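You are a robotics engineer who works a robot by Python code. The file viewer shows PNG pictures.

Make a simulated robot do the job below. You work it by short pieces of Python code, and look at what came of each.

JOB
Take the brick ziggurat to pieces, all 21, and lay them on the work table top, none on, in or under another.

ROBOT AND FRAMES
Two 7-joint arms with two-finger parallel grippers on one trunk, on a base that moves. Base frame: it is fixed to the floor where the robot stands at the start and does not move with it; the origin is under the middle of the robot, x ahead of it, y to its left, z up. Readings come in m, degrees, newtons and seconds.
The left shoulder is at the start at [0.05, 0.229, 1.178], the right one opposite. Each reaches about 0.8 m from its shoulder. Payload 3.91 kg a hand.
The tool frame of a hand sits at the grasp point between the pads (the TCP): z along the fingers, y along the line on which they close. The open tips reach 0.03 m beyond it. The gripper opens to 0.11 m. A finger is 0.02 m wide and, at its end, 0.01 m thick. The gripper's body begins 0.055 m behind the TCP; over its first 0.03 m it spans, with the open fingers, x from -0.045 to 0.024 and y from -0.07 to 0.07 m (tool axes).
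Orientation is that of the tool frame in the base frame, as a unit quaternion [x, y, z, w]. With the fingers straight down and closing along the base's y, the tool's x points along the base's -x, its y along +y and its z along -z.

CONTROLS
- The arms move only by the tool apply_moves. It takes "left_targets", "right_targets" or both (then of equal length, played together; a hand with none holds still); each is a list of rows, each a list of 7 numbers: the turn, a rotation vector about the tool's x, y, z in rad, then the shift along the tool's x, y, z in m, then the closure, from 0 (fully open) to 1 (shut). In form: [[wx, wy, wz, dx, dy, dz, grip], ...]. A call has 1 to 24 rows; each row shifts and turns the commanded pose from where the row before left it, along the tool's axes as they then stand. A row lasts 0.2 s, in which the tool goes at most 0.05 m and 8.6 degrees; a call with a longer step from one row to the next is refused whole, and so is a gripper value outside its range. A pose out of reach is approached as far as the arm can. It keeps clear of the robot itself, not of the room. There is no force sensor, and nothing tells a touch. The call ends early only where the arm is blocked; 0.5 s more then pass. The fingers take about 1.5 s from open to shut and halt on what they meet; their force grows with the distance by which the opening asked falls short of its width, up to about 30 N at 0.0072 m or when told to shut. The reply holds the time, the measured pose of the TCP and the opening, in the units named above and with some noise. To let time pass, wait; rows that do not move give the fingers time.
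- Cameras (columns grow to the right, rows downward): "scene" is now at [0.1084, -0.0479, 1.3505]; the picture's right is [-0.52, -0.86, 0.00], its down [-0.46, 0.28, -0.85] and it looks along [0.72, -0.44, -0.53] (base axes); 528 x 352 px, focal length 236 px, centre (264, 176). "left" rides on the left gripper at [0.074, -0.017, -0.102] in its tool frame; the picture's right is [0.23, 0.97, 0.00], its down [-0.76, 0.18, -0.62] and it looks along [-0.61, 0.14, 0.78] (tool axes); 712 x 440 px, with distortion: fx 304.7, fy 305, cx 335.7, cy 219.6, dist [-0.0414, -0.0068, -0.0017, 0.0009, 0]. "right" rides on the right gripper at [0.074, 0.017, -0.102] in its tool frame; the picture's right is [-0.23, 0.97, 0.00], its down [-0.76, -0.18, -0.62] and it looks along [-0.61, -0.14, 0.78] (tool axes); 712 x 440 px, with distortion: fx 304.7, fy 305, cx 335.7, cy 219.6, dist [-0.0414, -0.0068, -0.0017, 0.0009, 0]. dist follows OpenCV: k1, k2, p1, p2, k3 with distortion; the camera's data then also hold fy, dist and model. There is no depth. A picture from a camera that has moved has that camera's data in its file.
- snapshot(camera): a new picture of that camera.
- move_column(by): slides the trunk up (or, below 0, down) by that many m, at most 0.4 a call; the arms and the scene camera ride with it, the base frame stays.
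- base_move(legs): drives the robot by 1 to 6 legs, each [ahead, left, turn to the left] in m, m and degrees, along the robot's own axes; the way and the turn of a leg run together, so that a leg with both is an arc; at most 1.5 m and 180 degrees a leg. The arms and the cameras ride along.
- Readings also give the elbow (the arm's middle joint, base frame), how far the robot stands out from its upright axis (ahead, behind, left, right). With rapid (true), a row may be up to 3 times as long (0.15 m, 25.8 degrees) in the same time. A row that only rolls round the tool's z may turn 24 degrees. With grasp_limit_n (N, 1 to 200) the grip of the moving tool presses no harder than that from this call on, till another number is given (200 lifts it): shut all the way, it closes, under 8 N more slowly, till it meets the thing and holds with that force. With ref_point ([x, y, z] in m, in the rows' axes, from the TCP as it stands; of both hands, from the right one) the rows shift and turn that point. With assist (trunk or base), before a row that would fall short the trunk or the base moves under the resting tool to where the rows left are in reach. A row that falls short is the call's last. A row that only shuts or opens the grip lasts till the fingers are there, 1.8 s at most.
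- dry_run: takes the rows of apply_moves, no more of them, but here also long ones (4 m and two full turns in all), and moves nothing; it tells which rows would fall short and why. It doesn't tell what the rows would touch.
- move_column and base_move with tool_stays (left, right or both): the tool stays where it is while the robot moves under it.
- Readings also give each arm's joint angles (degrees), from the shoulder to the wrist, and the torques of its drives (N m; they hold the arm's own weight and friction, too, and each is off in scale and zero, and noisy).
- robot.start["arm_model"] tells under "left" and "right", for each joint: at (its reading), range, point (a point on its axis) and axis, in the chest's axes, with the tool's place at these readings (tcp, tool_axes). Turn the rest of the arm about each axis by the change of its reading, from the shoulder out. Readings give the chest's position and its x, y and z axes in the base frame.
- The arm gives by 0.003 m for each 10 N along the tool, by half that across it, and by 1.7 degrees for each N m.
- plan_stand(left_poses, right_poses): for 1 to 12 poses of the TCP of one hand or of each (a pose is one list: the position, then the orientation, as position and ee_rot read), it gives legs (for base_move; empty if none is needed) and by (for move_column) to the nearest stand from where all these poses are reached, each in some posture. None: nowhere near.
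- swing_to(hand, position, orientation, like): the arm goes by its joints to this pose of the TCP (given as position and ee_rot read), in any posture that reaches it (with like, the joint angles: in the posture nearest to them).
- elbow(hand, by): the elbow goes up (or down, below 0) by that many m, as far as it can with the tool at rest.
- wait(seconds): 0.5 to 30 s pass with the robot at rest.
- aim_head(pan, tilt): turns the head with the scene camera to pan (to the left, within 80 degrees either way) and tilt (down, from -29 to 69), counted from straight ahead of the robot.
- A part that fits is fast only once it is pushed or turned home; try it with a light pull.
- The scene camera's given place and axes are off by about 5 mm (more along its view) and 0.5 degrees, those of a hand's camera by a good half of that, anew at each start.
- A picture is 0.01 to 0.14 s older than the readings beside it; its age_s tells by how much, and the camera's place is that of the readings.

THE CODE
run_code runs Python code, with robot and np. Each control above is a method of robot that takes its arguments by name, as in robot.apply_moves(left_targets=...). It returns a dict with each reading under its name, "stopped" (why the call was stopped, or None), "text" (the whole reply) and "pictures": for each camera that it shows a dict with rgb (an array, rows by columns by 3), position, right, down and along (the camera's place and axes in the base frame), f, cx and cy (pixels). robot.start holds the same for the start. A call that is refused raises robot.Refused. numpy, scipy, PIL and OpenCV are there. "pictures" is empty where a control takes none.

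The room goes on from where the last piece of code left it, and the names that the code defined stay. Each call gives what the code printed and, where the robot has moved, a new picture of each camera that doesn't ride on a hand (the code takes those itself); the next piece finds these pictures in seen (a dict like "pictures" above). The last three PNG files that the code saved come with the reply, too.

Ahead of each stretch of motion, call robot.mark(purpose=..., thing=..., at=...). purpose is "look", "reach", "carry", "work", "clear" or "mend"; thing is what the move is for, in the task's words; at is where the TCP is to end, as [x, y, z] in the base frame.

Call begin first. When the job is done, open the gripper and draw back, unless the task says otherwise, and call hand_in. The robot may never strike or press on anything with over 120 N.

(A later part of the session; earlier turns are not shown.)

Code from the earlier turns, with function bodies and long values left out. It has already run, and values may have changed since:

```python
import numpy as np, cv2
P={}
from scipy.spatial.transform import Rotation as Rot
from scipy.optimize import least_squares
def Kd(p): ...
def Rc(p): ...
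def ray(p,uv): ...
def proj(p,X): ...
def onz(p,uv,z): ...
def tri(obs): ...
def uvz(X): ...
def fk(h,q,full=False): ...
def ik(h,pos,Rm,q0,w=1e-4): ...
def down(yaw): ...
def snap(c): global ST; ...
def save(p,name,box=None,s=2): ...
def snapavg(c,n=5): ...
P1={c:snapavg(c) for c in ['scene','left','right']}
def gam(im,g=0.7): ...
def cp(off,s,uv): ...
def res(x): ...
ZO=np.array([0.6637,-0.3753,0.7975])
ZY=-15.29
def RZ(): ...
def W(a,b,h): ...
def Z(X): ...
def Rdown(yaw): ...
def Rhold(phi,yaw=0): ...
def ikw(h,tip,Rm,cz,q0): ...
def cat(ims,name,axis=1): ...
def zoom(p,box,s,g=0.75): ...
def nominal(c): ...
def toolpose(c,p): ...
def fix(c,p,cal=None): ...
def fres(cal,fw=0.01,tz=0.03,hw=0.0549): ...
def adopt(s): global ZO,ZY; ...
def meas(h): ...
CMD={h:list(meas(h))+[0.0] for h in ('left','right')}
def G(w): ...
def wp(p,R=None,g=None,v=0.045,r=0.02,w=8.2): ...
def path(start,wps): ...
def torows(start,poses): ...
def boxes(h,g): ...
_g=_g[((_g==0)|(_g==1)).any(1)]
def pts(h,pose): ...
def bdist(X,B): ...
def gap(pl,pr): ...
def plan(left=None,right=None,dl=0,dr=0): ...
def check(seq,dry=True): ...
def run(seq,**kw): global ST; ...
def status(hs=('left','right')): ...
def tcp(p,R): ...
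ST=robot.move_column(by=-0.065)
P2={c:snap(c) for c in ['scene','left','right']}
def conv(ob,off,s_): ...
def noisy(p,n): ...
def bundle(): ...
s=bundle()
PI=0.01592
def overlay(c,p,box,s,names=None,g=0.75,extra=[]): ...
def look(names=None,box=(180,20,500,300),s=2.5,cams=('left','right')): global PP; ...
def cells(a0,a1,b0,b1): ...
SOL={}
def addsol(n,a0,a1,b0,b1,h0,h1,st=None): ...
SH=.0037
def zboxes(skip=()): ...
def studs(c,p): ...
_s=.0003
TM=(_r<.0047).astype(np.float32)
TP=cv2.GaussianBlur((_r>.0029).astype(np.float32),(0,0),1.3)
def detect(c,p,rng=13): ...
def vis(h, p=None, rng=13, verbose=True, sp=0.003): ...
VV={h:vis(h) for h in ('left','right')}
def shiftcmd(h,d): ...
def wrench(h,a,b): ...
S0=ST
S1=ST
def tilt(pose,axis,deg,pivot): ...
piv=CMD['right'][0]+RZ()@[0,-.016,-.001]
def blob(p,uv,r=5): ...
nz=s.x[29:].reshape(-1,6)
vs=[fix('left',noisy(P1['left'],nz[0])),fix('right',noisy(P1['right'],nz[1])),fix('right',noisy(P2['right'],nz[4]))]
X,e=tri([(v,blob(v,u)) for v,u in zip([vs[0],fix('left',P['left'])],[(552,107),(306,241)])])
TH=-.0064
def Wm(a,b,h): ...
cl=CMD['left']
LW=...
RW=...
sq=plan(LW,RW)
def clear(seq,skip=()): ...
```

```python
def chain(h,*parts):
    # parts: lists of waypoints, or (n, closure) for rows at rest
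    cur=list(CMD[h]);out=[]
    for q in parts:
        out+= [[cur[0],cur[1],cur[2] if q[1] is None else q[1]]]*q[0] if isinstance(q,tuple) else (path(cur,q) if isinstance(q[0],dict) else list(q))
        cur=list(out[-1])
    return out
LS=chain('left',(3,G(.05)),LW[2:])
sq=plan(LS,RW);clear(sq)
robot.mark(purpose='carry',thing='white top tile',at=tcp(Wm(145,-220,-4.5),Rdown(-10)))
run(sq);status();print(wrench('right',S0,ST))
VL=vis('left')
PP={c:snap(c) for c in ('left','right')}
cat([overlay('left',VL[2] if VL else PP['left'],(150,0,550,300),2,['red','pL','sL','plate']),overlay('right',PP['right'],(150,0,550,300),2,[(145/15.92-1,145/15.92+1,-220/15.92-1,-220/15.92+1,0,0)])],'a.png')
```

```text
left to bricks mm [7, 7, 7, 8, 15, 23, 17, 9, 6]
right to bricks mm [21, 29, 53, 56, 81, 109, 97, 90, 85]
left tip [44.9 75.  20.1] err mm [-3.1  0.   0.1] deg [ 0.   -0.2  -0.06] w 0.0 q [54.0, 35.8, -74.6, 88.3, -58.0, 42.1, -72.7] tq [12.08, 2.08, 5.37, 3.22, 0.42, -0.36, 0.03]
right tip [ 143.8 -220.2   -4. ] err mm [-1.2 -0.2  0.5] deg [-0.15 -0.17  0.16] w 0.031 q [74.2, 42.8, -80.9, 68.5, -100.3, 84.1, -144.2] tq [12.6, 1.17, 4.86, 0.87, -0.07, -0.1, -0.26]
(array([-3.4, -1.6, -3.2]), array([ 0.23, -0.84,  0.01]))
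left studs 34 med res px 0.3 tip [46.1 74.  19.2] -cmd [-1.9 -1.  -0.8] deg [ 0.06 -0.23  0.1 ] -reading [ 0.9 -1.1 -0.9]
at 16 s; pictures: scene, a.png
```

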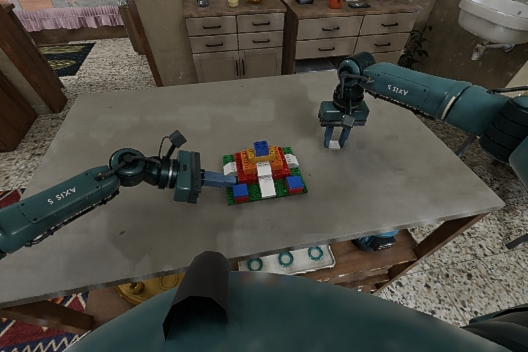

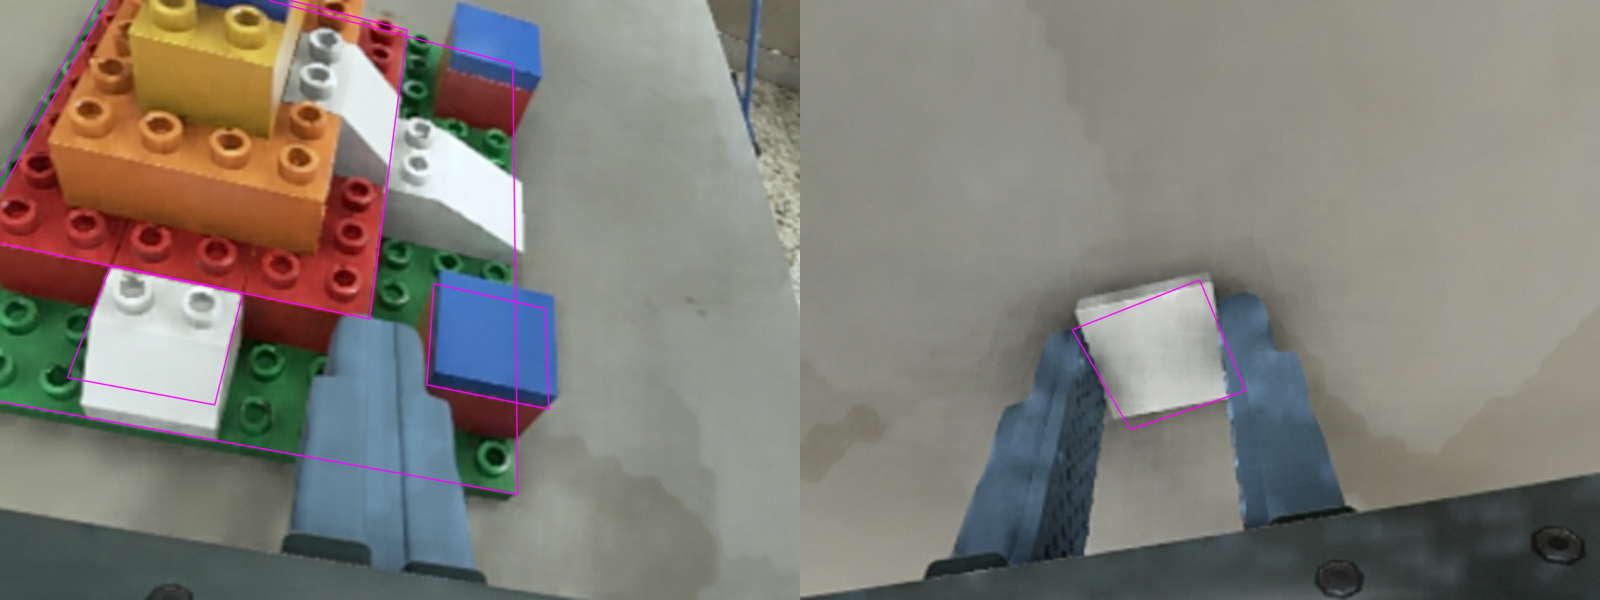

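```python
shiftcmd('left',(-1.9,-.8,-.5))
robot.mark(purpose='clear',thing='white top tile',at=tcp(Wm(145,-220,-4.5),Rdown(-10)))
run(plan(right=chain('right',(1,G(.044)))));print(ST['t'],ST['right_width'])
SL0=ST
RW=[wp(Wm(145,-220,25),v=.03,r=.02),wp(Wm(100,-50,100),Rdown(0),r=.03),wp(Wm(95.5,0,92),v=.03,r=.012),wp(Wm(95.5,0,64),v=.014)]
LW=[wp(Wm(48,74,10),v=.004),wp(Wm(48,74,5.5),v=.002)]
sq=plan(LW,RW);clear(sq);check(sq,False)
robot.mark(purpose='reach',thing='blue brick (left hand presses the plate)',at=tcp(Wm(95.5,0,64),Rdown(0)))
run(sq);status();print('L',wrench('left',SL0,ST))
def see(names,cams=('left','right'),box=(150,0,550,300),s=2):
    global VV
    VV={};ims=[]
    for h in cams:
        p=snap(h);VV[h]=vis(h,p);ims.append(overlay(h,VV[h][2] if VV[h] else p,box,s,names))
    cat(ims,'a.png')
see(['blue'])
```

```text
17.3 0.0437
left to bricks mm [2, 0, -3, -4, -4, -4, -4, -4, -4]
right to bricks mm [89, 57, 39, 41, 20, 16, 10, 6, 2]
rows 9 gap mm [247, 222, 192, 159, 133, 111, 87, 78, 68]
left lowest over plate top mm [6, 2, 0, -1, -3, -3, -3, -3, -3]
right lowest over plate top mm [23, 42, 59, 76, 92, 96, 90, 77, 64]
left tip [49.7 75.   9. ] err mm [1.7 1.  3.5] deg [-0.2  -0.39 -0.07] w 0.0 q [52.8, 34.7, -73.8, 85.9, -57.2, 42.9, -75.2] tq [9.69, 2.7, 3.85, 0.99, -0.3, -0.19, -0.02]
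right tip [92.8  2.  64.6] err mm [-2.7  2.   0.6] deg [-0.05  0.05 -0.05] w 0.0437 q [80.5, 24.1, -80.9, 83.2, -99.2, 94.0, -121.3] tq [14.51, 0.41, 6.08, 1.62, 0.09, -0.14, -0.28]
L (array([ 3.6,  0.3, -6.1]), array([-0.17,  0.26, -0.58]))
left studs 28 med res px 0.39 tip [49.8 74.1 10. ] -cmd [1.8 0.1 4.5] deg [-0.21 -0.35  0.1 ] -reading [-0.1 -0.8  1. ]
right studs 43 med res px 0.34 tip [93.8  3.  64.5] -cmd [-1.7  3.   0.5] deg [0.07 0.18 0.14] -reading [1.3 0.5 0. ]
at 20 s; pictures: scene, a.png
```

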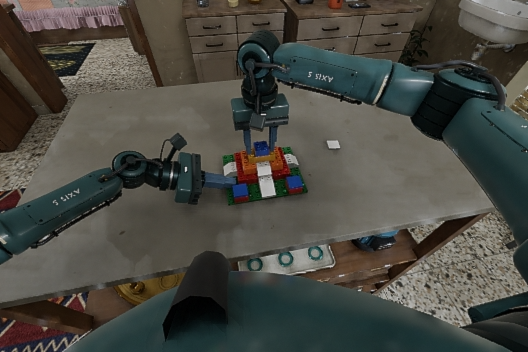

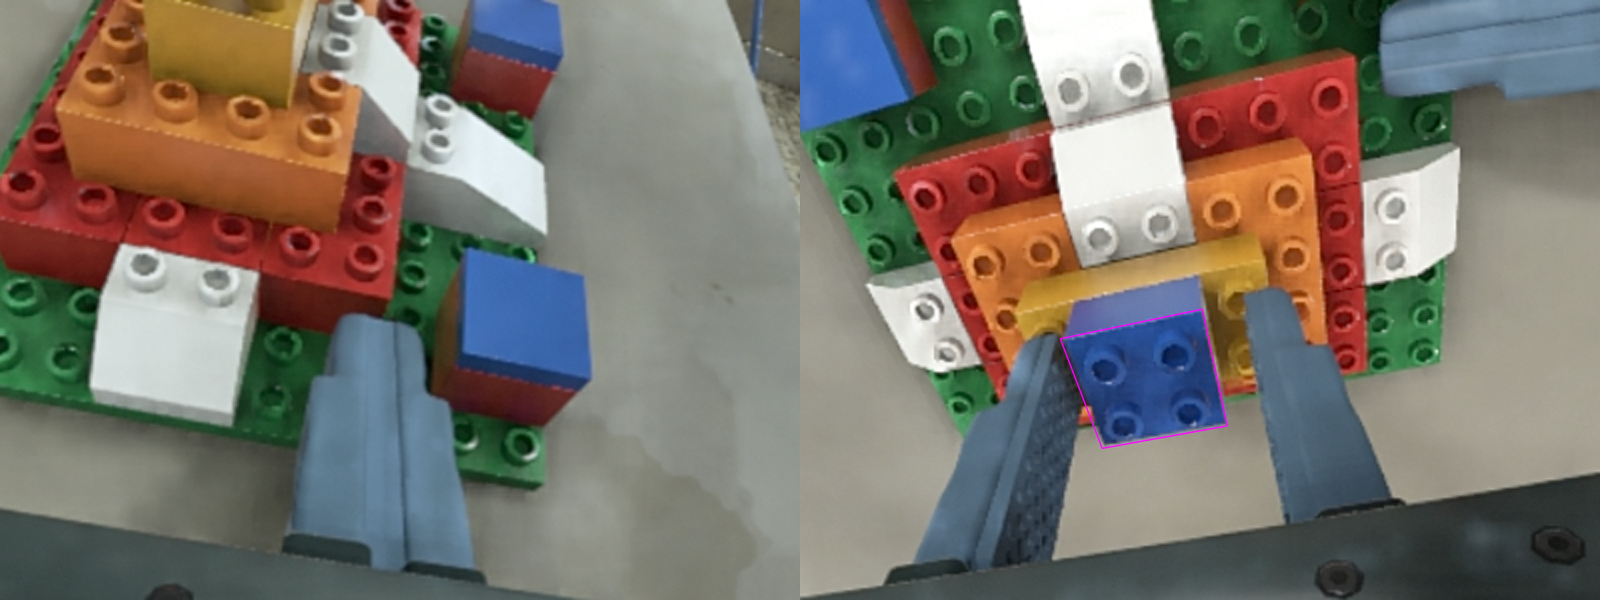

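```python
def grip(h,off,w):
    # off: measured minus wanted, mm
    global SG
    tgt=CMD[h][0].copy();shiftcmd(h,off)
    run(plan(**{h:chain(h,[wp(tgt,g=G(w+.005))],(1,1.0))}));SG=ST
    print('gripped',ST[h+'_width'],'t',ST['t'])
def peelseq(h,axis,pivot,steps,lat=(0,0,0)):
    return [(lambda q:[q[0]+[0,0,up/1000]+RZ()@np.array(lat)/1000,q[1],q[2]])(tilt(CMD[h],axis,d,pivot)) for d,up in steps]
grip('right',(-1.6,2.5,0.3),.032);vis('right')
robot.mark(purpose='work',thing='blue brick',at=tcp(Wm(95.5,0,70),Rdown(0)))
for st in ([(1.5,0),(3,0.5)],[(1.5,.5),(3,1.5)]):
    run(plan(right=peelseq('right',(1,0,0),Wm(95.5,-16,57.6),st)))
    print('R',wrench('right',SG,ST),'L',wrench('left',SG,ST));vis('right');vis('left')
status();see(['blue'])
```

```text
gripped 0.0303 t 20.3
right studs 43 med res px 0.31 tip [93.8  0.2 64.6] -cmd [-1.7  0.2  0.6] deg [ 0.17  0.09 -0.03] -reading [-1.6 -0.3 -0.1]
R (array([ 0.3, -2.3,  1.3]), array([ 0.51, -0.01,  0.08])) L (array([ 1.3,  0.2, -0.7]), array([-0.18,  0.18, -0.47]))
right studs 45 med res px 0.3 tip [93.8 -0.2 65.3] -cmd [-1.7  0.2 -0. ] deg [-0.27  0.09  0.11] -reading [-1.4 -0.5 -0. ]
left studs 27 med res px 0.35 tip [49.4 74.2 10. ] -cmd [1.4 0.2 4.5] deg [-0.26 -0.43  0.05] -reading [-1.  -0.5  1.1]
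R (array([-0.4, -0.5,  3.2]), array([ 0.29, -0.22,  0.03])) L (array([ 1.8,  0.4, -0.7]), array([-0.24,  0.24, -0.71]))
right studs 48 med res px 0.29 tip [93.8 -0.4 66.3] -cmd [-1.7  0.4 -1.4] deg [-0.05  0.14  0.18] -reading [-2.   1.4 -0.8]
left studs 28 med res px 0.32 tip [49.1 74.2 10. ] -cmd [1.1 0.2 4.5] deg [-0.37 -0.33  0.28] -reading [-1.2 -0.4  0.7]
left tip [49.8 74.6  9.4] err mm [1.8 0.6 3.9] deg [-0.42 -0.29 -0.01] w 0.0 q [52.8, 34.6, -73.8, 85.9, -57.2, 42.7, -75.2] tq [9.2, 3.29, 3.47, 1.38, -0.21, 0.25, -0.05]
right tip [96.1 -2.1 67.2] err mm [ 0.6 -1.3 -0.5] deg [-0.12  0.04  0.03] w 0.0303 q [78.8, 27.7, -78.3, 84.8, -97.1, 90.5, -123.6] tq [15.96, 0.94, 7.52, 1.01, -0.29, -0.16, -0.3]
left studs 28 med res px 0.32 tip [49.1 74.2 10. ] -cmd [1.1 0.2 4.5] deg [-0.37 -0.33  0.28] -reading [-1.2 -0.4  0.7]
right studs 48 med res px 0.31 tip [93.8 -0.4 66.3] -cmd [-1.7  0.4 -1.3] deg [-0.03  0.14  0.18] -reading [-2.   1.3 -0.7]
at 22 s; pictures: scene, a.png
```

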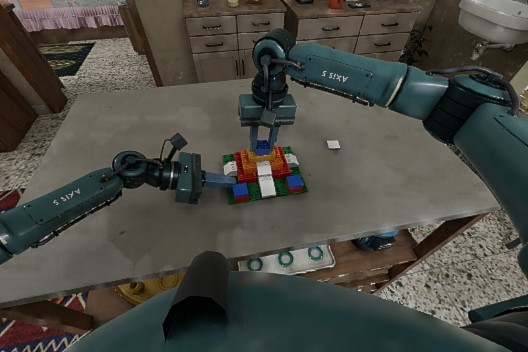

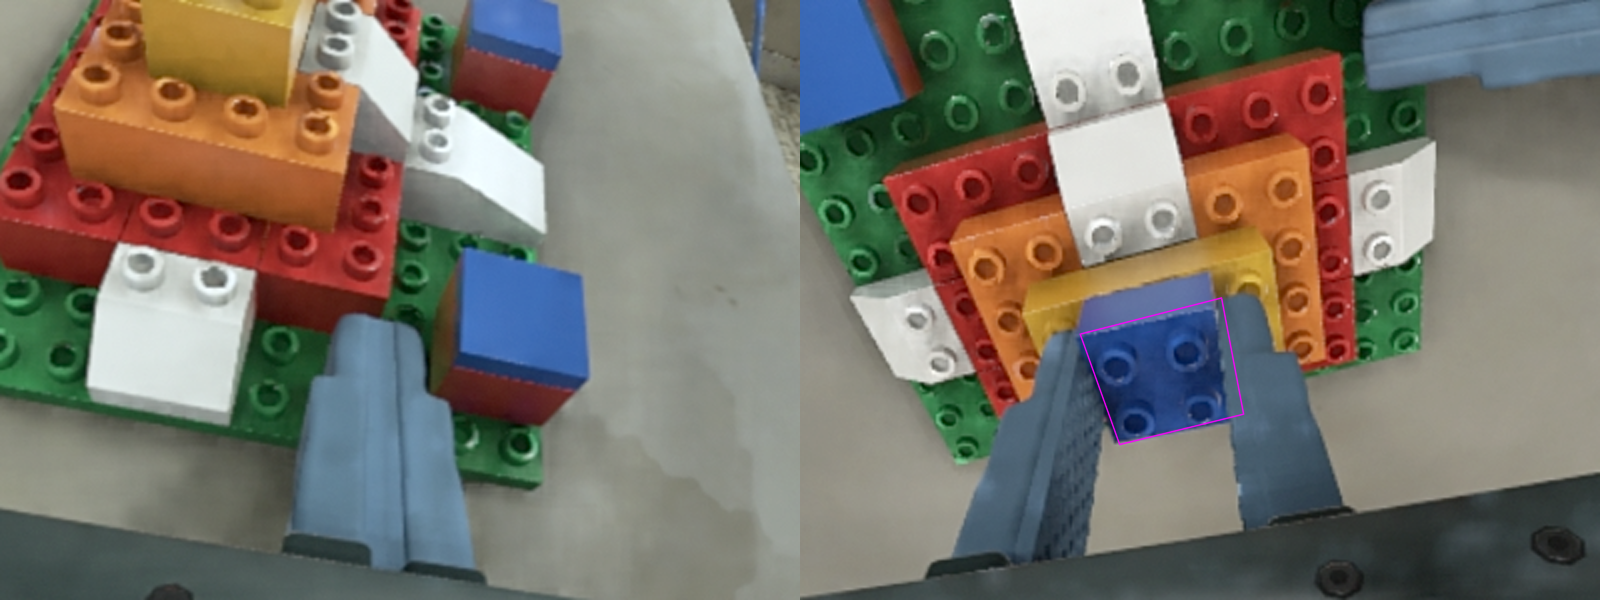

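```python
run(plan(right=peelseq('right',(1,0,0),Wm(95.5,-16,59),[(2,2),(3,5),(3,9)])))
print('R',wrench('right',SG,ST),'L',wrench('left',SG,ST))
status();see(['yel'])
```

```text
R (array([0.3, 2.7, 0.2]), array([-0.1,  0.4,  0.1])) L (array([1. , 0.4, 0.5]), array([ 0.05,  0.16, -0.49]))
left tip [49.6 74.8  9.3] err mm [1.6 0.8 3.8] deg [-0.38 -0.25  0.03] w 0.0 q [52.7, 34.7, -73.8, 85.8, -57.2, 42.8, -75.2] tq [9.97, 3.44, 3.44, 1.59, -0.24, 0.2, -0.04]
right tip [96.  -3.9 79.8] err mm [ 0.5 -2.7  2.4] deg [-0.18 -0.35 -0.22] w 0.0303 q [78.9, 29.4, -76.5, 86.0, -95.5, 89.8, -124.3] tq [14.42, -0.42, 6.23, 1.22, 0.24, -0.1, -0.29]
left studs 28 med res px 0.45 tip [48.9 74.2  9.9] -cmd [0.9 0.2 4.4] deg [-0.35 -0.29  0.23] -reading [-1.1 -0.6  0.6]
right studs 53 med res px 0.27 tip [94.2 -1.8 79.3] -cmd [-1.3 -0.6  1.9] deg [-0.15 -0.26  0.1 ] -reading [-1.6  1.6 -0.4]
at 23 s; pictures: scene, a.png
```

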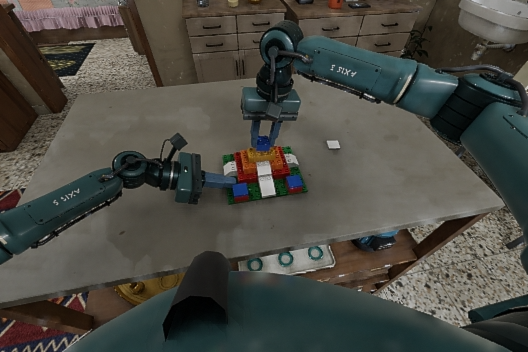

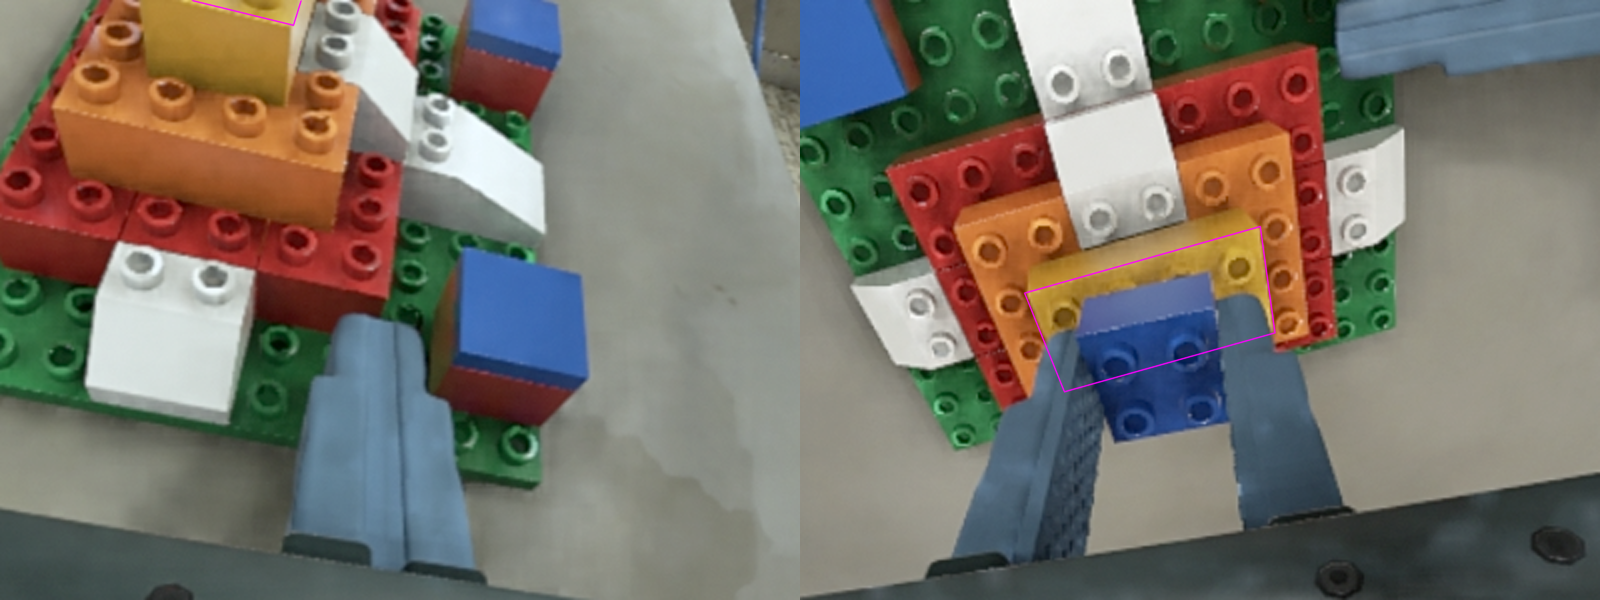

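```python
PLACED={}
def laid(n,a,b,da,db,ht=.0192):
    PLACED[n]=(a,b,da,db);SOL['_'+n]=((a-da/2)/15.92,(a+da/2)/15.92,(b-db/2)/15.92,(b+db/2)/15.92,TH,TH+ht,[])
laid('wt',144,-220,35,35,.003)
def clear(seq,skip=(),held=None):
    B=zboxes(skip).copy();B[:,1,2]+=SH
    for h in seq:
        print(h,'to bricks mm',[int(1000*bdist((pts(h,q)-ZO)@RZ(),B).min()) for q in seq[h]])
    if held is not None:
        hx,hy,dn=held;Bp=np.array([-hx,-hy,dn-19.2])/1000+_g*np.array([2*hx,2*hy,19.2])/1000
        print('held to bricks',[int(1000*bdist((Bp@q[1].T+q[0]-ZO)@RZ(),B).min()) for q in seq['right']])
def carryw(a,b,yaw,dn,hi,via=None):
    z=Z(CMD['right'][0])*1000;th=TH*1000+dn
    w=[wp(Wm(z[0],z[1],max(hi,z[2]+6)),v=.03,r=.02)]
    if via: w+=[wp(Wm(*via),r=.04)]
    return w+[wp(Wm(a,b,th+45),Rdown(yaw),r=.03),wp(Wm(a,b,th+8),v=.03,r=.004),wp(Wm(a,b,th-.6),v=.008)]
def reachw(a,b,h,yaw,w,hi,wmax=16):
    z=Z(CMD['right'][0])*1000
    return [wp(Wm(z[0],z[1],45),v=.03,r=.015),wp(Wm(a,b,hi),Rdown(yaw),G(w),r=.025,w=wmax),wp(Wm(a,b,h+10),v=.025,r=.004),wp(Wm(a,b,h),v=.01)]
def release(w,thing):
    robot.mark(purpose='clear',thing=thing,at=tcp(*CMD['right'][:2]))
    run(plan(right=chain('right',(1,G(w)))))
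del SOL['blue']
sq=plan(right=carryw(85,-220,0,7,88));clear(sq,held=(16,16,7))
robot.mark(purpose='carry',thing='blue brick',at=tcp(*sq['right'][-1][:2]))
run(sq);status(['right']);print(wrench('right',SG,ST));pp=snap('right')
release(.044,'blue brick');laid('blue',85,-220,32,32)
sq=plan(right=reachw(95.5,0,45,-90,.044,90));clear(sq);check(sq)
save(pp,'b.png',(150,0,550,300),2)
```

```text
right to bricks mm [20, 32, 44, 59, 58, 44, 32, 31]
held to bricks [13, 23, 37, 49, 49, 35, 25, 25]
right tip [  85.3 -221.     3.6] err mm [ 0.3 -1.   3.6] deg [-0.05 -0.02 -0.12] w 0.0303 q [71.5, 53.4, -79.3, 87.8, -100.8, 85.4, -145.6] tq [11.49, 2.66, 5.82, 1.16, 0.03, -0.13, -0.28]
(array([-8.6, -3.1, -2.6]), array([ 1.14, -1.89,  0.03]))
right to bricks mm [12, 32, 39, 40, 34, 17, 24, 16, 6, 2]
rows 10 gap mm [249, 241, 209, 180, 134, 99, 79, 60, 44, 40]
right lowest over plate top mm [27, 48, 55, 63, 70, 78, 85, 76, 54, 45]
every row is in reach
at 25 s; pictures: scene, b.png
```

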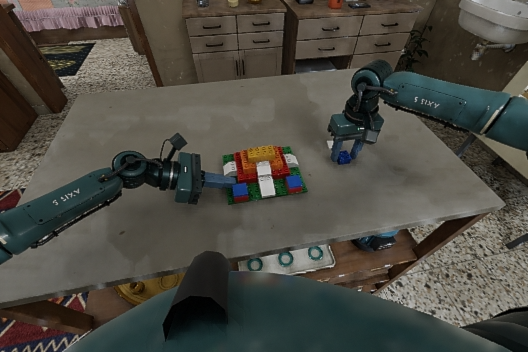

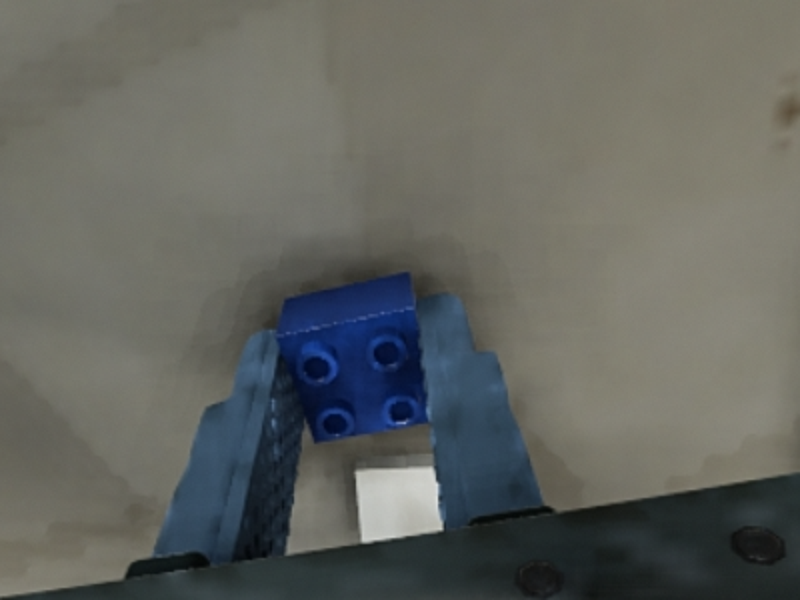

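```python
TH=-.0055
robot.mark(purpose='reach',thing='yellow brick',at=tcp(*sq['right'][-1][:2]))
try: run(sq)
except robot.Refused as e: print('refused',e)
status(['right']);see(['yel'])
```

```text
refused row 3 steps farther than a row can; nothing moved
right tip [  85.6 -222.3    4.2] err mm [ 0.6 -2.3  4.2] deg [-0.04  0.02 -0.02] w 0.0444 q [71.5, 53.4, -79.3, 87.6, -100.8, 85.3, -145.8] tq [12.61, 1.76, 6.03, 1.42, 0.07, -0.06, -0.26]
left studs 31 med res px 0.33 tip [49.  74.3  9.9] -cmd [1.  0.3 4.4] deg [-0.25 -0.27  0.24] -reading [-1.2  0.5 -0.1]
right studs 7 med res px 0.21 tip [  83.9 -220.3    3.4] -cmd [-1.1 -0.3  3.4] deg [-0.03  0.04  0.28] -reading [-1.7  1.6 -0.8]
at 25 s; pictures: scene, a.png
```

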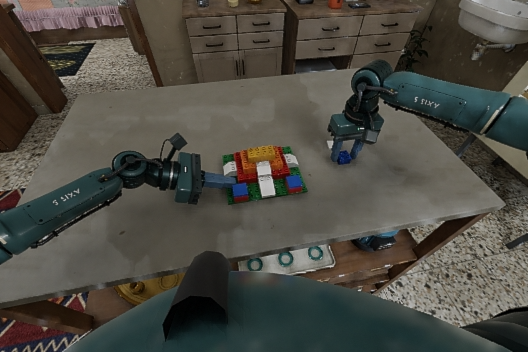

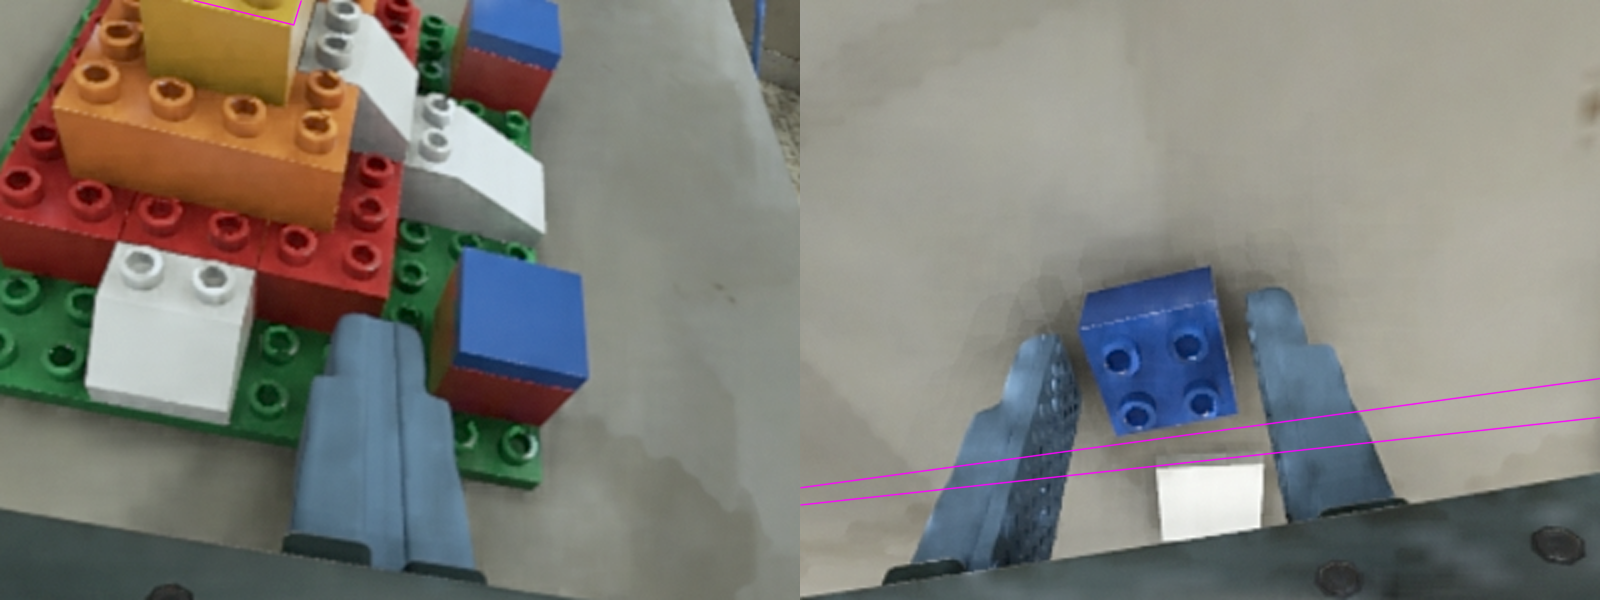

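```python
TH=-.0064
shiftcmd('right',(0,-.5,1.5))
def reachw(a,b,h,yaw,w,hi):
    z=Z(CMD['right'][0])*1000
    y0=np.degrees(Rot.from_matrix(CMD['right'][1]@Rdown(yaw).T).as_rotvec()[2])
    return [wp(Wm(z[0],z[1],45),v=.03,r=.015),wp(Wm(a,b,hi),Rdown(yaw+np.clip(y0,-8,8)),G(w),r=.025,w=8.4),wp(Wm(a,b,h+12),Rdown(yaw),v=.025,r=.004),wp(Wm(a,b,h),v=.01)]
sq=plan(right=reachw(95.5,0,45,-90,.044,90));clear(sq)
run(sq);status(['right']);see(['yel'])
```

```text
right to bricks mm [15, 31, 35, 40, 40, 42, 35, 22, 17, 21, 25, 14, 6, 2]
right tip [95.8 -0.9 44.1] err mm [ 0.3 -0.9 -0.9] deg [-0.2  -0.11 -0.23] w 0.0444 q [76.3, 23.9, -78.3, 82.6, -103.4, 94.5, -32.3] tq [14.02, 0.33, 5.76, 2.02, 0.04, -0.17, -0.31]
left studs 30 med res px 0.36 tip [49.  74.2  9.8] -cmd [1.  0.2 4.3] deg [-0.27 -0.3   0.2 ] -reading [-1.1  0.4 -0.2]
right studs 31 med res px 0.35 tip [93.3 -0.8 44.1] -cmd [-2.2 -0.8 -0.9] deg [-0.15 -0.08 -0.01] -reading [-2.7  0.  -0. ]
at 29 s; pictures: scene, a.png
```

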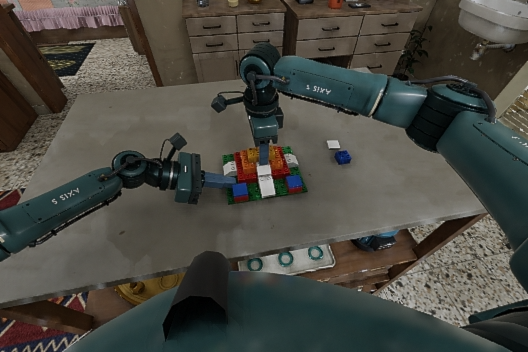

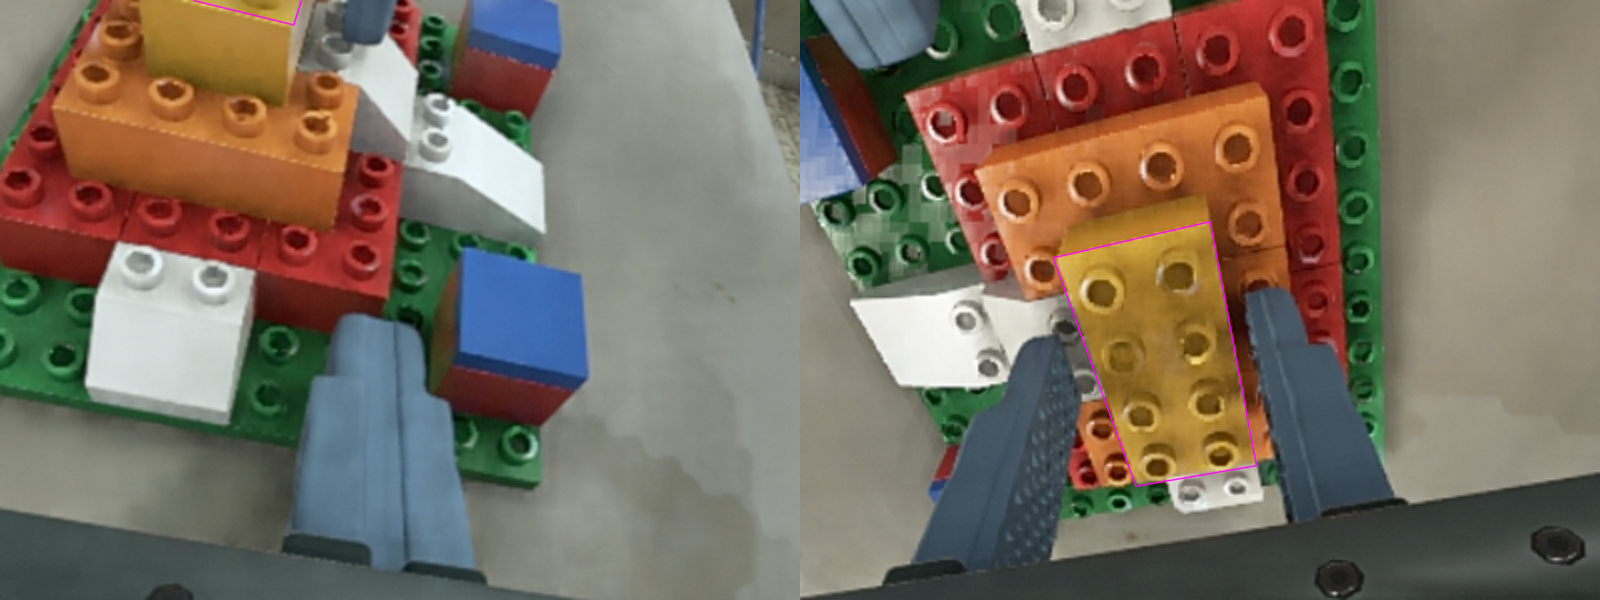

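```python
def moveZ(da,db,dy=0):
    global ZO,ZY
    ZO=ZO+RZ()@np.array([da,db,0])/1000;ZY+=dy
def grip(h,tgt,w,k=.9):
    global SG
    if VV.get(h): CMD[h][0]=CMD[h][0]+k*(VV[h][0]-CMD[h][0])
    run(plan(**{h:chain(h,[wp(tgt,g=G(w+.005))],(1,1.0))}));SG=ST
    print('gripped',ST[h+'_width'],'t',ST['t'])
PEEL=[(2.5,0),(5,.5),(7,2),(8.5,5),(9,10)]
def peel(axis,pivot,thing,steps=PEEL,lat=(0,0,0),h='right'):
    sq=plan(**{h:peelseq(h,axis,pivot,steps,lat)})
    robot.mark(purpose='work',thing=thing,at=tcp(*sq[h][-1][:2]))
    run(sq);print('R',wrench('right',SG,ST),'L',wrench('left',SG,ST),'w',ST[h+'_width'])
grip('right',Wm(95.5,0,45),.032)
moveZ(1.4,0)
peel((0,1,0),Wm(111.4,0,38.4),'yellow brick')
del SOL['yel']
status();see(['oL','oR'])
```

```text
gripped 0.0305 t 29.2
R (array([-0.5, -4.2,  3.9]), array([0.02, 0.19, 0.1 ])) L (array([ 3.3, -0.3, -3.1]), array([-0.33,  0.32, -0.82])) w 0.0305
left tip [49.  75.6 10.7] err mm [2.4 1.6 5.2] deg [-0.46 -0.44 -0.08] w 0.0 q [53.7, 34.9, -75.2, 85.9, -55.7, 42.2, -75.9] tq [8.67, 3.21, 2.49, 1.13, -0.44, 0.3, -0.04]
right tip [95.8  1.1 56.6] err mm [ 0.5  1.1 -1. ] deg [ 0.24  0.16 -0.15] w 0.0305 q [78.0, 19.2, -76.9, 70.7, -96.4, 100.2, -38.7] tq [17.82, 1.22, 6.28, 1.25, -0.29, 0.61, -0.38]
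left studs 30 med res px 1.49 tip [48.9 73.8  8.8] -cmd [ 2.3 -0.2  3.3] deg [-0.41 -0.48  0.24] -reading [-0.8 -1.9 -1.8]
right studs 18 med res px 1.59 tip [97.4  0.9 52.6] -cmd [ 2.1  0.9 -5.1] deg [0.33 0.23 0.54] -reading [ 0.9  0.1 -4. ]
at 31 s; pictures: scene, a.png
```

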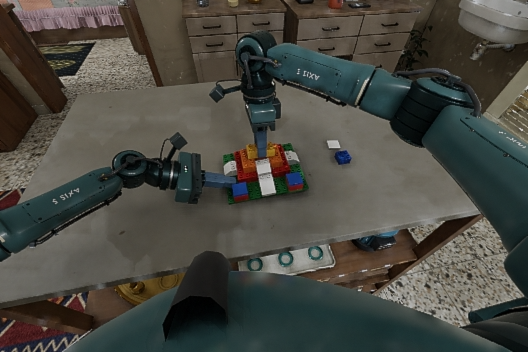

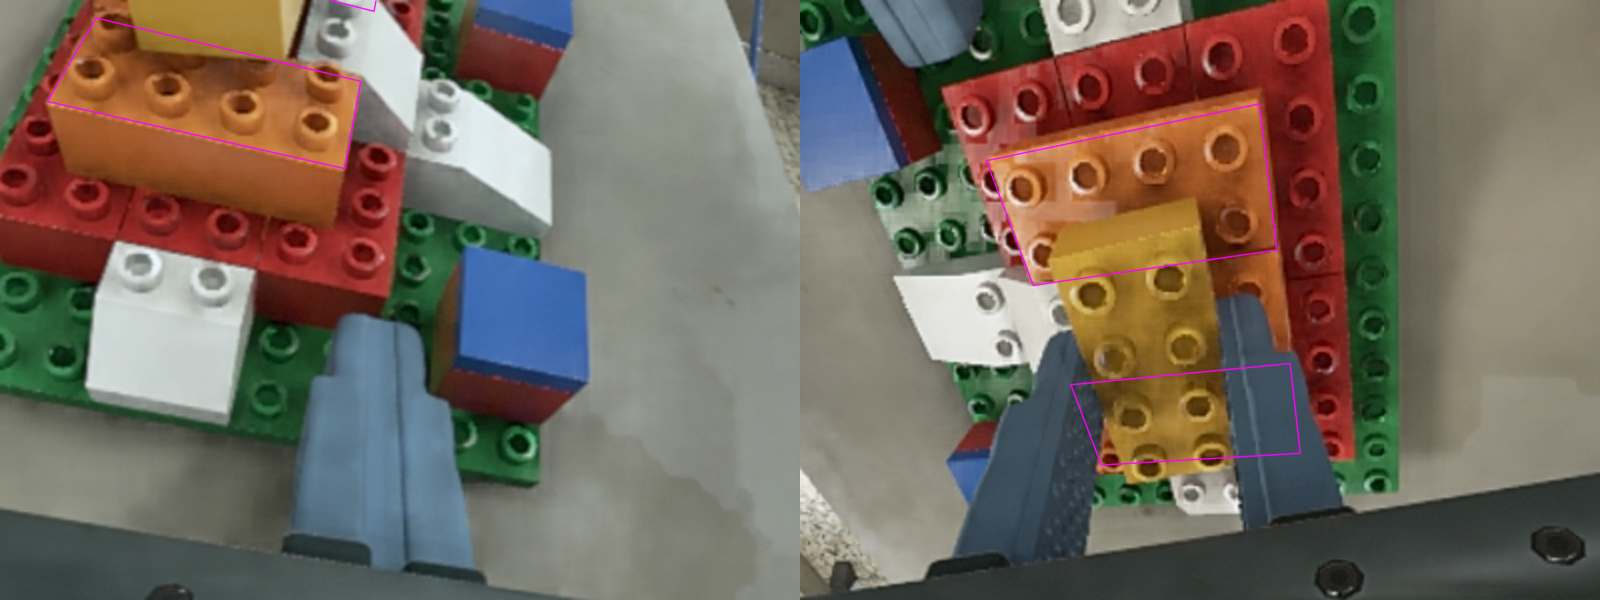

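```python
def vis6(h,p=None):
    p=p or snap(h);q=p
    for it in range(3):
        ob=detect(h,q,16);X=ZO+np.array([o[0] for o in ob])@RZ().T;uv=np.array([o[1] for o in ob])
        def f(n): return np.r_[(proj(fix(h,noisy(p,n)),X)-uv).ravel()/.6,n/[.02,.02,.02,.05,.05,.05]]
        s=least_squares(f,np.zeros(6),x_scale=.001,loss='soft_l1');s=least_squares(f,s.x,x_scale=.001,loss='cauchy',f_scale=2);q=noisy(p,s.x)
    Q=Rot.from_rotvec(-s.x[3:]).as_matrix();mv=lambda X:p['position']+Q@(X-q['position'])
    print(h,len(ob),'res',np.median(abs(s.fun[:-6]))*.6,'plate rot deg',np.degrees(RZ().T@-s.x[3:]).round(1),'corners',[(Z(mv(Wm(a,b,0)))*1000).round(0) for a,b in((0,96),(0,-96),(159,96),(159,-96))])
    return q
vis6('left');vis6('right')
save(gam(snap('scene')['rgb']),'a.png',(210,120,330,220),10)
cat([zoom(snap('left'),(170,0,370,130),4),zoom(snap('right'),(230,70,430,270),4)],'b.png')
```

```text
left 30 res 0.11857056436954139 plate rot deg [-3.6 -0.  -0.3] corners [array([ 0., 97., -0.]), array([ -1., -94.,  12.]), array([159.,  96.,  -0.]), array([158., -95.,  12.])]
right 29 res 0.0709292130961785 plate rot deg [-3.7  0.1 -0.3] corners [array([-1., 95.,  1.]), array([ -2., -96.,  13.]), array([158.,  94.,   1.]), array([157., -97.,  13.])]
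at 31 s; pictures: a.png, b.png
```

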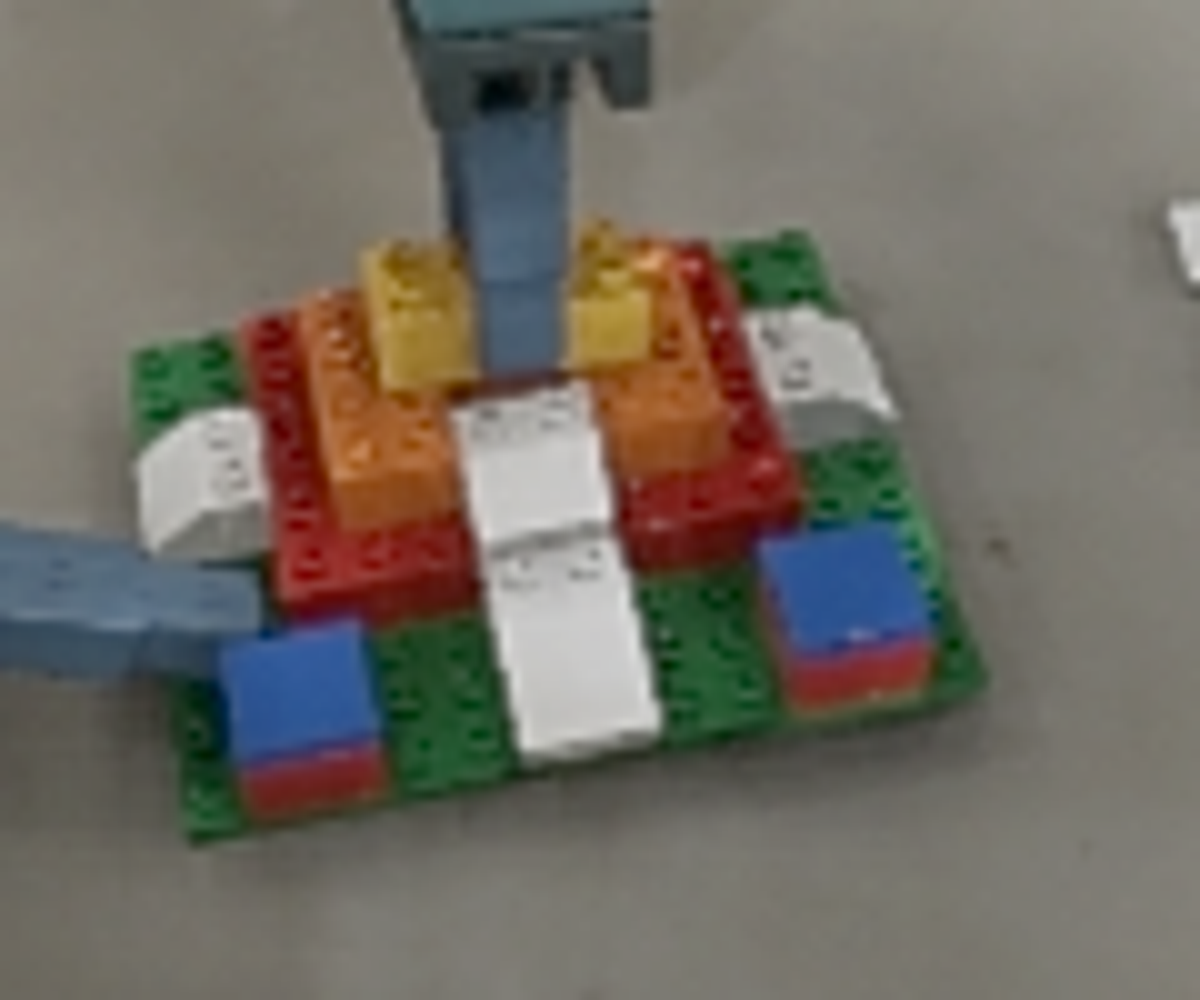

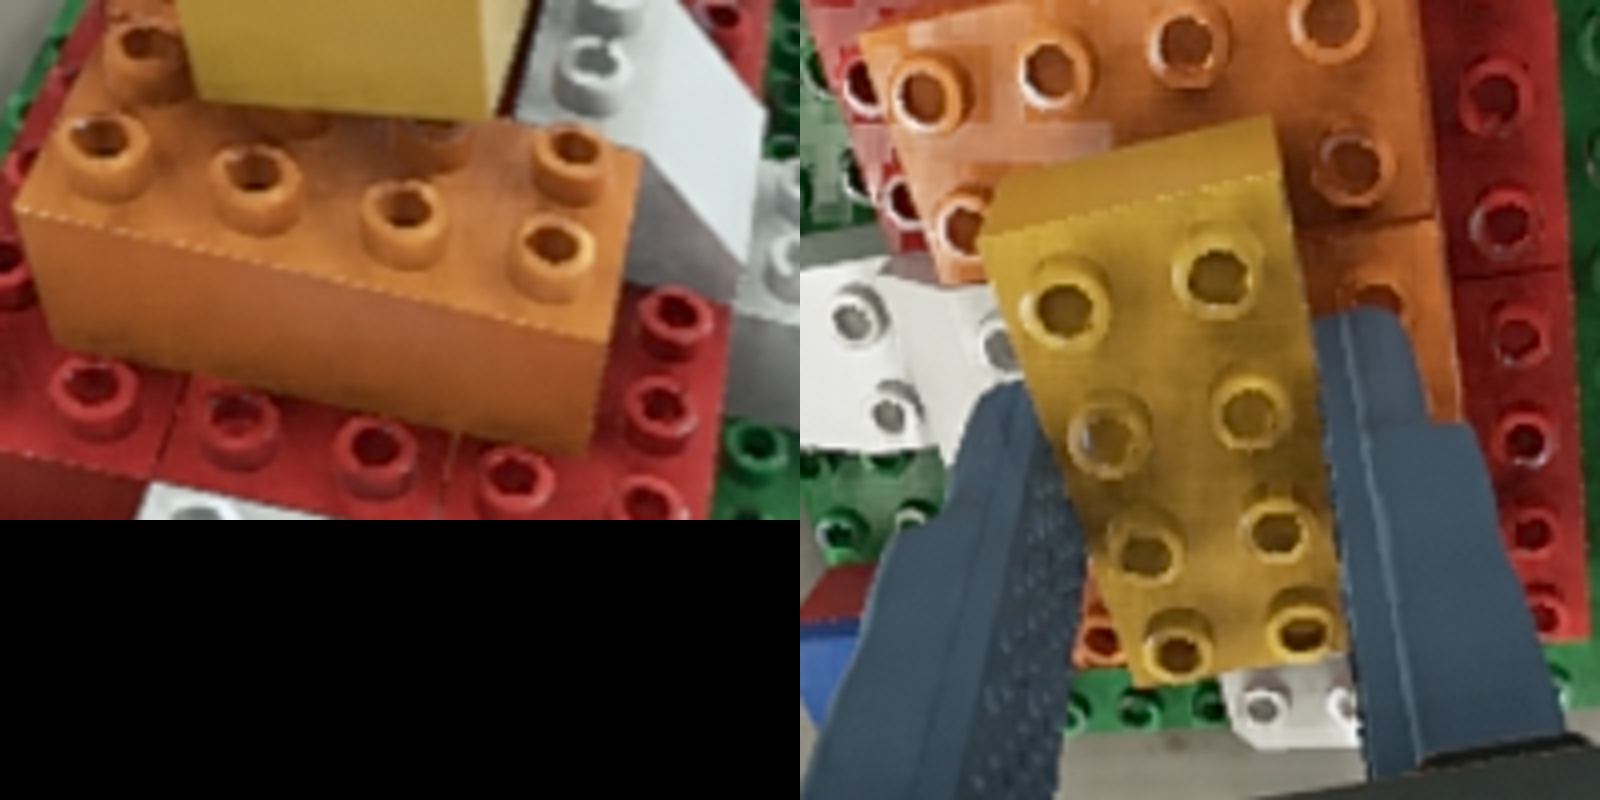

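```python
rs=peelseq('right',(0,1,0),Wm(103.5,-24,47),[(-4,-2.5),(-8,-4),(-12,-4),(-14,-2),(-14,1)])
sq=plan([wp(CMD['left'][0]-[0,0,.005],v=.0017)],rs)
run(sq);print('R',wrench('right',SG,ST),'L',wrench('left',SL0,ST),'w',ST['right_width'])
vis6('left');vis6('right');status();see(['oL','oR'])
```

```text
R (array([-0.8, -0.8, -1.5]), array([ 0.06,  0.02, -0.04])) L (array([  0.6,   3.2, -13.7]), array([-0.21,  0.05, -0.23])) w 0.0305
left 32 res 0.09990214119534359 plate rot deg [-0.1  0.  -0.2] corners [array([ 0., 96., -1.]), array([ -0., -96.,  -1.]), array([159.,  95.,  -1.]), array([159., -97.,  -1.])]
right 39 res 0.15789522830404937 plate rot deg [-0.1 -0.   0. ] corners [array([ 2., 94.,  0.]), array([  2., -98.,   1.]), array([161.,  94.,   0.]), array([161., -98.,   1.])]
left tip [49.  74.1  9. ] err mm [2.4 0.1 8.5] deg [-0.93 -0.4  -0.14] w 0.0 q [53.2, 34.6, -74.7, 85.3, -55.2, 42.5, -76.9] tq [6.11, 5.09, 0.07, -0.75, -1.43, 0.44, -0.07]
right tip [97.6 -1.  57.6] err mm [ 4.5 -1.   1.3] deg [ 0.04 -0.19 -0.14] w 0.0305 q [77.3, 25.7, -78.4, 87.6, -106.1, 92.9, -29.4] tq [14.05, -0.58, 6.06, 1.54, 0.01, -0.14, -0.24]
left studs 31 med res px 0.39 tip [48.9 74.4 10. ] -cmd [2.3 0.4 9.5] deg [-0.92 -0.41  0.01] -reading [-0.4  0.3  0.9]
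right studs 38 med res px 0.43 tip [95.6  0.6 57. ] -cmd [2.5 0.6 0.6] deg [ 0.06 -0.13 -0.15] -reading [-1.9  1.6 -0.6]
at 33 s; pictures: scene, a.png
```

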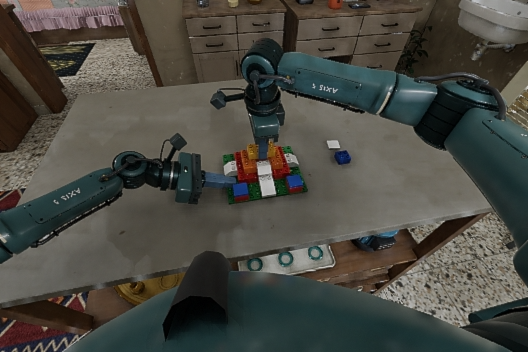

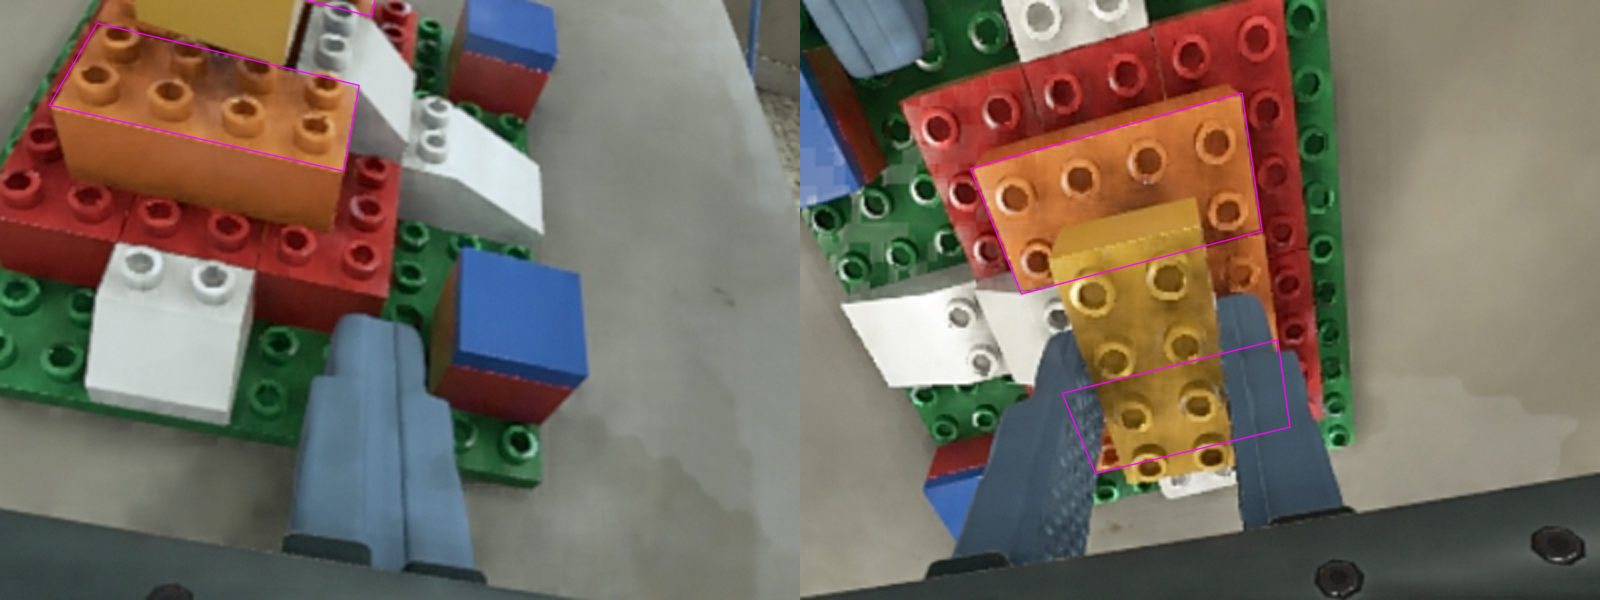

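```python
def held(studs_xy,top,h='right',rng=14):
    # pose of the held brick about the closing axis; studs_xy in tool axes (mm), top = brick top above the tips (mm)
    p=snap(h);q=fix(h,p);t,Rt=toolpose(h,p);tip=t+.03*Rt[:,2]
    im=np.log(p['rgb'].astype(np.float32).max(2)*.6+p['rgb'].astype(np.float32).mean(2)*.4+15)
    M=np.array([(x,y,-top-3.7) for x,y in studs_xy])/1000;x=np.zeros(4)
    T=lambda x,M:tip+(Rot.from_rotvec([0,x[2],0]).apply(M)+[x[0],x[3],x[1]])@Rt.T
    for it in range(2):
        tt=np.arange(-16-rng,17+rng)*_s;A,B=np.meshgrid(tt,tt);ob=[]
        for m in M:
            uv=proj(q,T(x,m+np.c_[A.ravel(),B.ravel(),0*A.ravel()])).astype(np.float32)
            pa=cv2.remap(im,uv[:,0].reshape(A.shape),uv[:,1].reshape(A.shape),cv2.INTER_CUBIC)
            c=np.nan_to_num(cv2.matchTemplate(pa,TP,cv2.TM_CCOEFF_NORMED,mask=TM));j,i=np.unravel_index(c.argmax(),c.shape)
            if c.max()>.45: ob.append((m,proj(q,T(x,m+np.array([[(i-rng)*_s,(j-rng)*_s,0]])))[0]))
        if len(ob)<2: print('held: few studs');return None
        mm=np.array([o[0] for o in ob]);uu=np.array([o[1] for o in ob])
        s_=least_squares(lambda x:np.r_[(proj(q,T(x,mm))-uu).ravel()/.5,x/[.004,.003,.1,.001]],x,x_scale=[.001,.001,.02,.001],loss='soft_l1');x=s_.x
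    print('held: studs',len(ob),'dx,dz mm',(x[:2]*1000).round(1),'turn about y',np.degrees(x[2]).round(1),'dy',round(x[3]*1000,1),'res',np.median(abs(s_.fun[:-4])).round(2));return x
def grid(nx,ny): return [((i-(nx-1)/2)*15.92,(j-(ny-1)/2)*15.92) for i in range(nx) for j in range(ny)]
x=held(grid(4,2),13.0)
print(held(grid(4,2),13.0))
def carryw(a,b,yaw,dn,hi,via=None,x=None):
    z=Z(CMD['right'][0])*1000;R=Rdown(yaw)
    if x is not None: R=R@Rot.from_rotvec([0,-x[2],0]).as_matrix();dn=dn+x[1]*1000
    th=TH*1000+dn
    w=[wp(Wm(z[0],z[1],max(hi,z[2]+6)),v=.03,r=.02)]
    if via: w+=[wp(Wm(*via),r=.04)]
    return w+[wp(Wm(a,b,th+45),R,r=.03,w=8.4),wp(Wm(a,b,th+8),v=.03,r=.004),wp(Wm(a,b,th-1.5),v=.008)]
sq=plan(right=carryw(125,-298,-180,6.2,72,x=x));clear(sq,held=(32,16,6));check(sq)
for y in(-90,-270): print(y,gap(CMD['left'],[Wm(95.5,32,25),Rdown(y),G(.076)]))
```

```text
held: studs 8 dx,dz mm [0.2 0.6] turn about y 0.0 dy -0.1 res 0.13
held: studs 8 dx,dz mm [0.2 0.6] turn about y 0.0 dy -0.1 res 0.13
[ 0.0002  0.0006  0.0006 -0.0001]
right to bricks mm [27, 25, 24, 38, 39, 52, 43, 37, 35, 35, 47, 55, 50, 49]
held to bricks [21, 19, 17, 18, 31, 36, 33, 30, 28, 27, 38, 46, 44, 44]
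rows 14 gap mm [67, 91, 121, 156, 188, 205, 224, 246, 271, 297, 318, 326, 319, 317]
right lowest over plate top mm [69, 67, 65, 62, 60, 58, 55, 53, 51, 49, 45, 31, 6, -1]
every row is in reach
-90 0.008330524014357
-270 0.031775517255239076
at 33 s; pictures: scene
```

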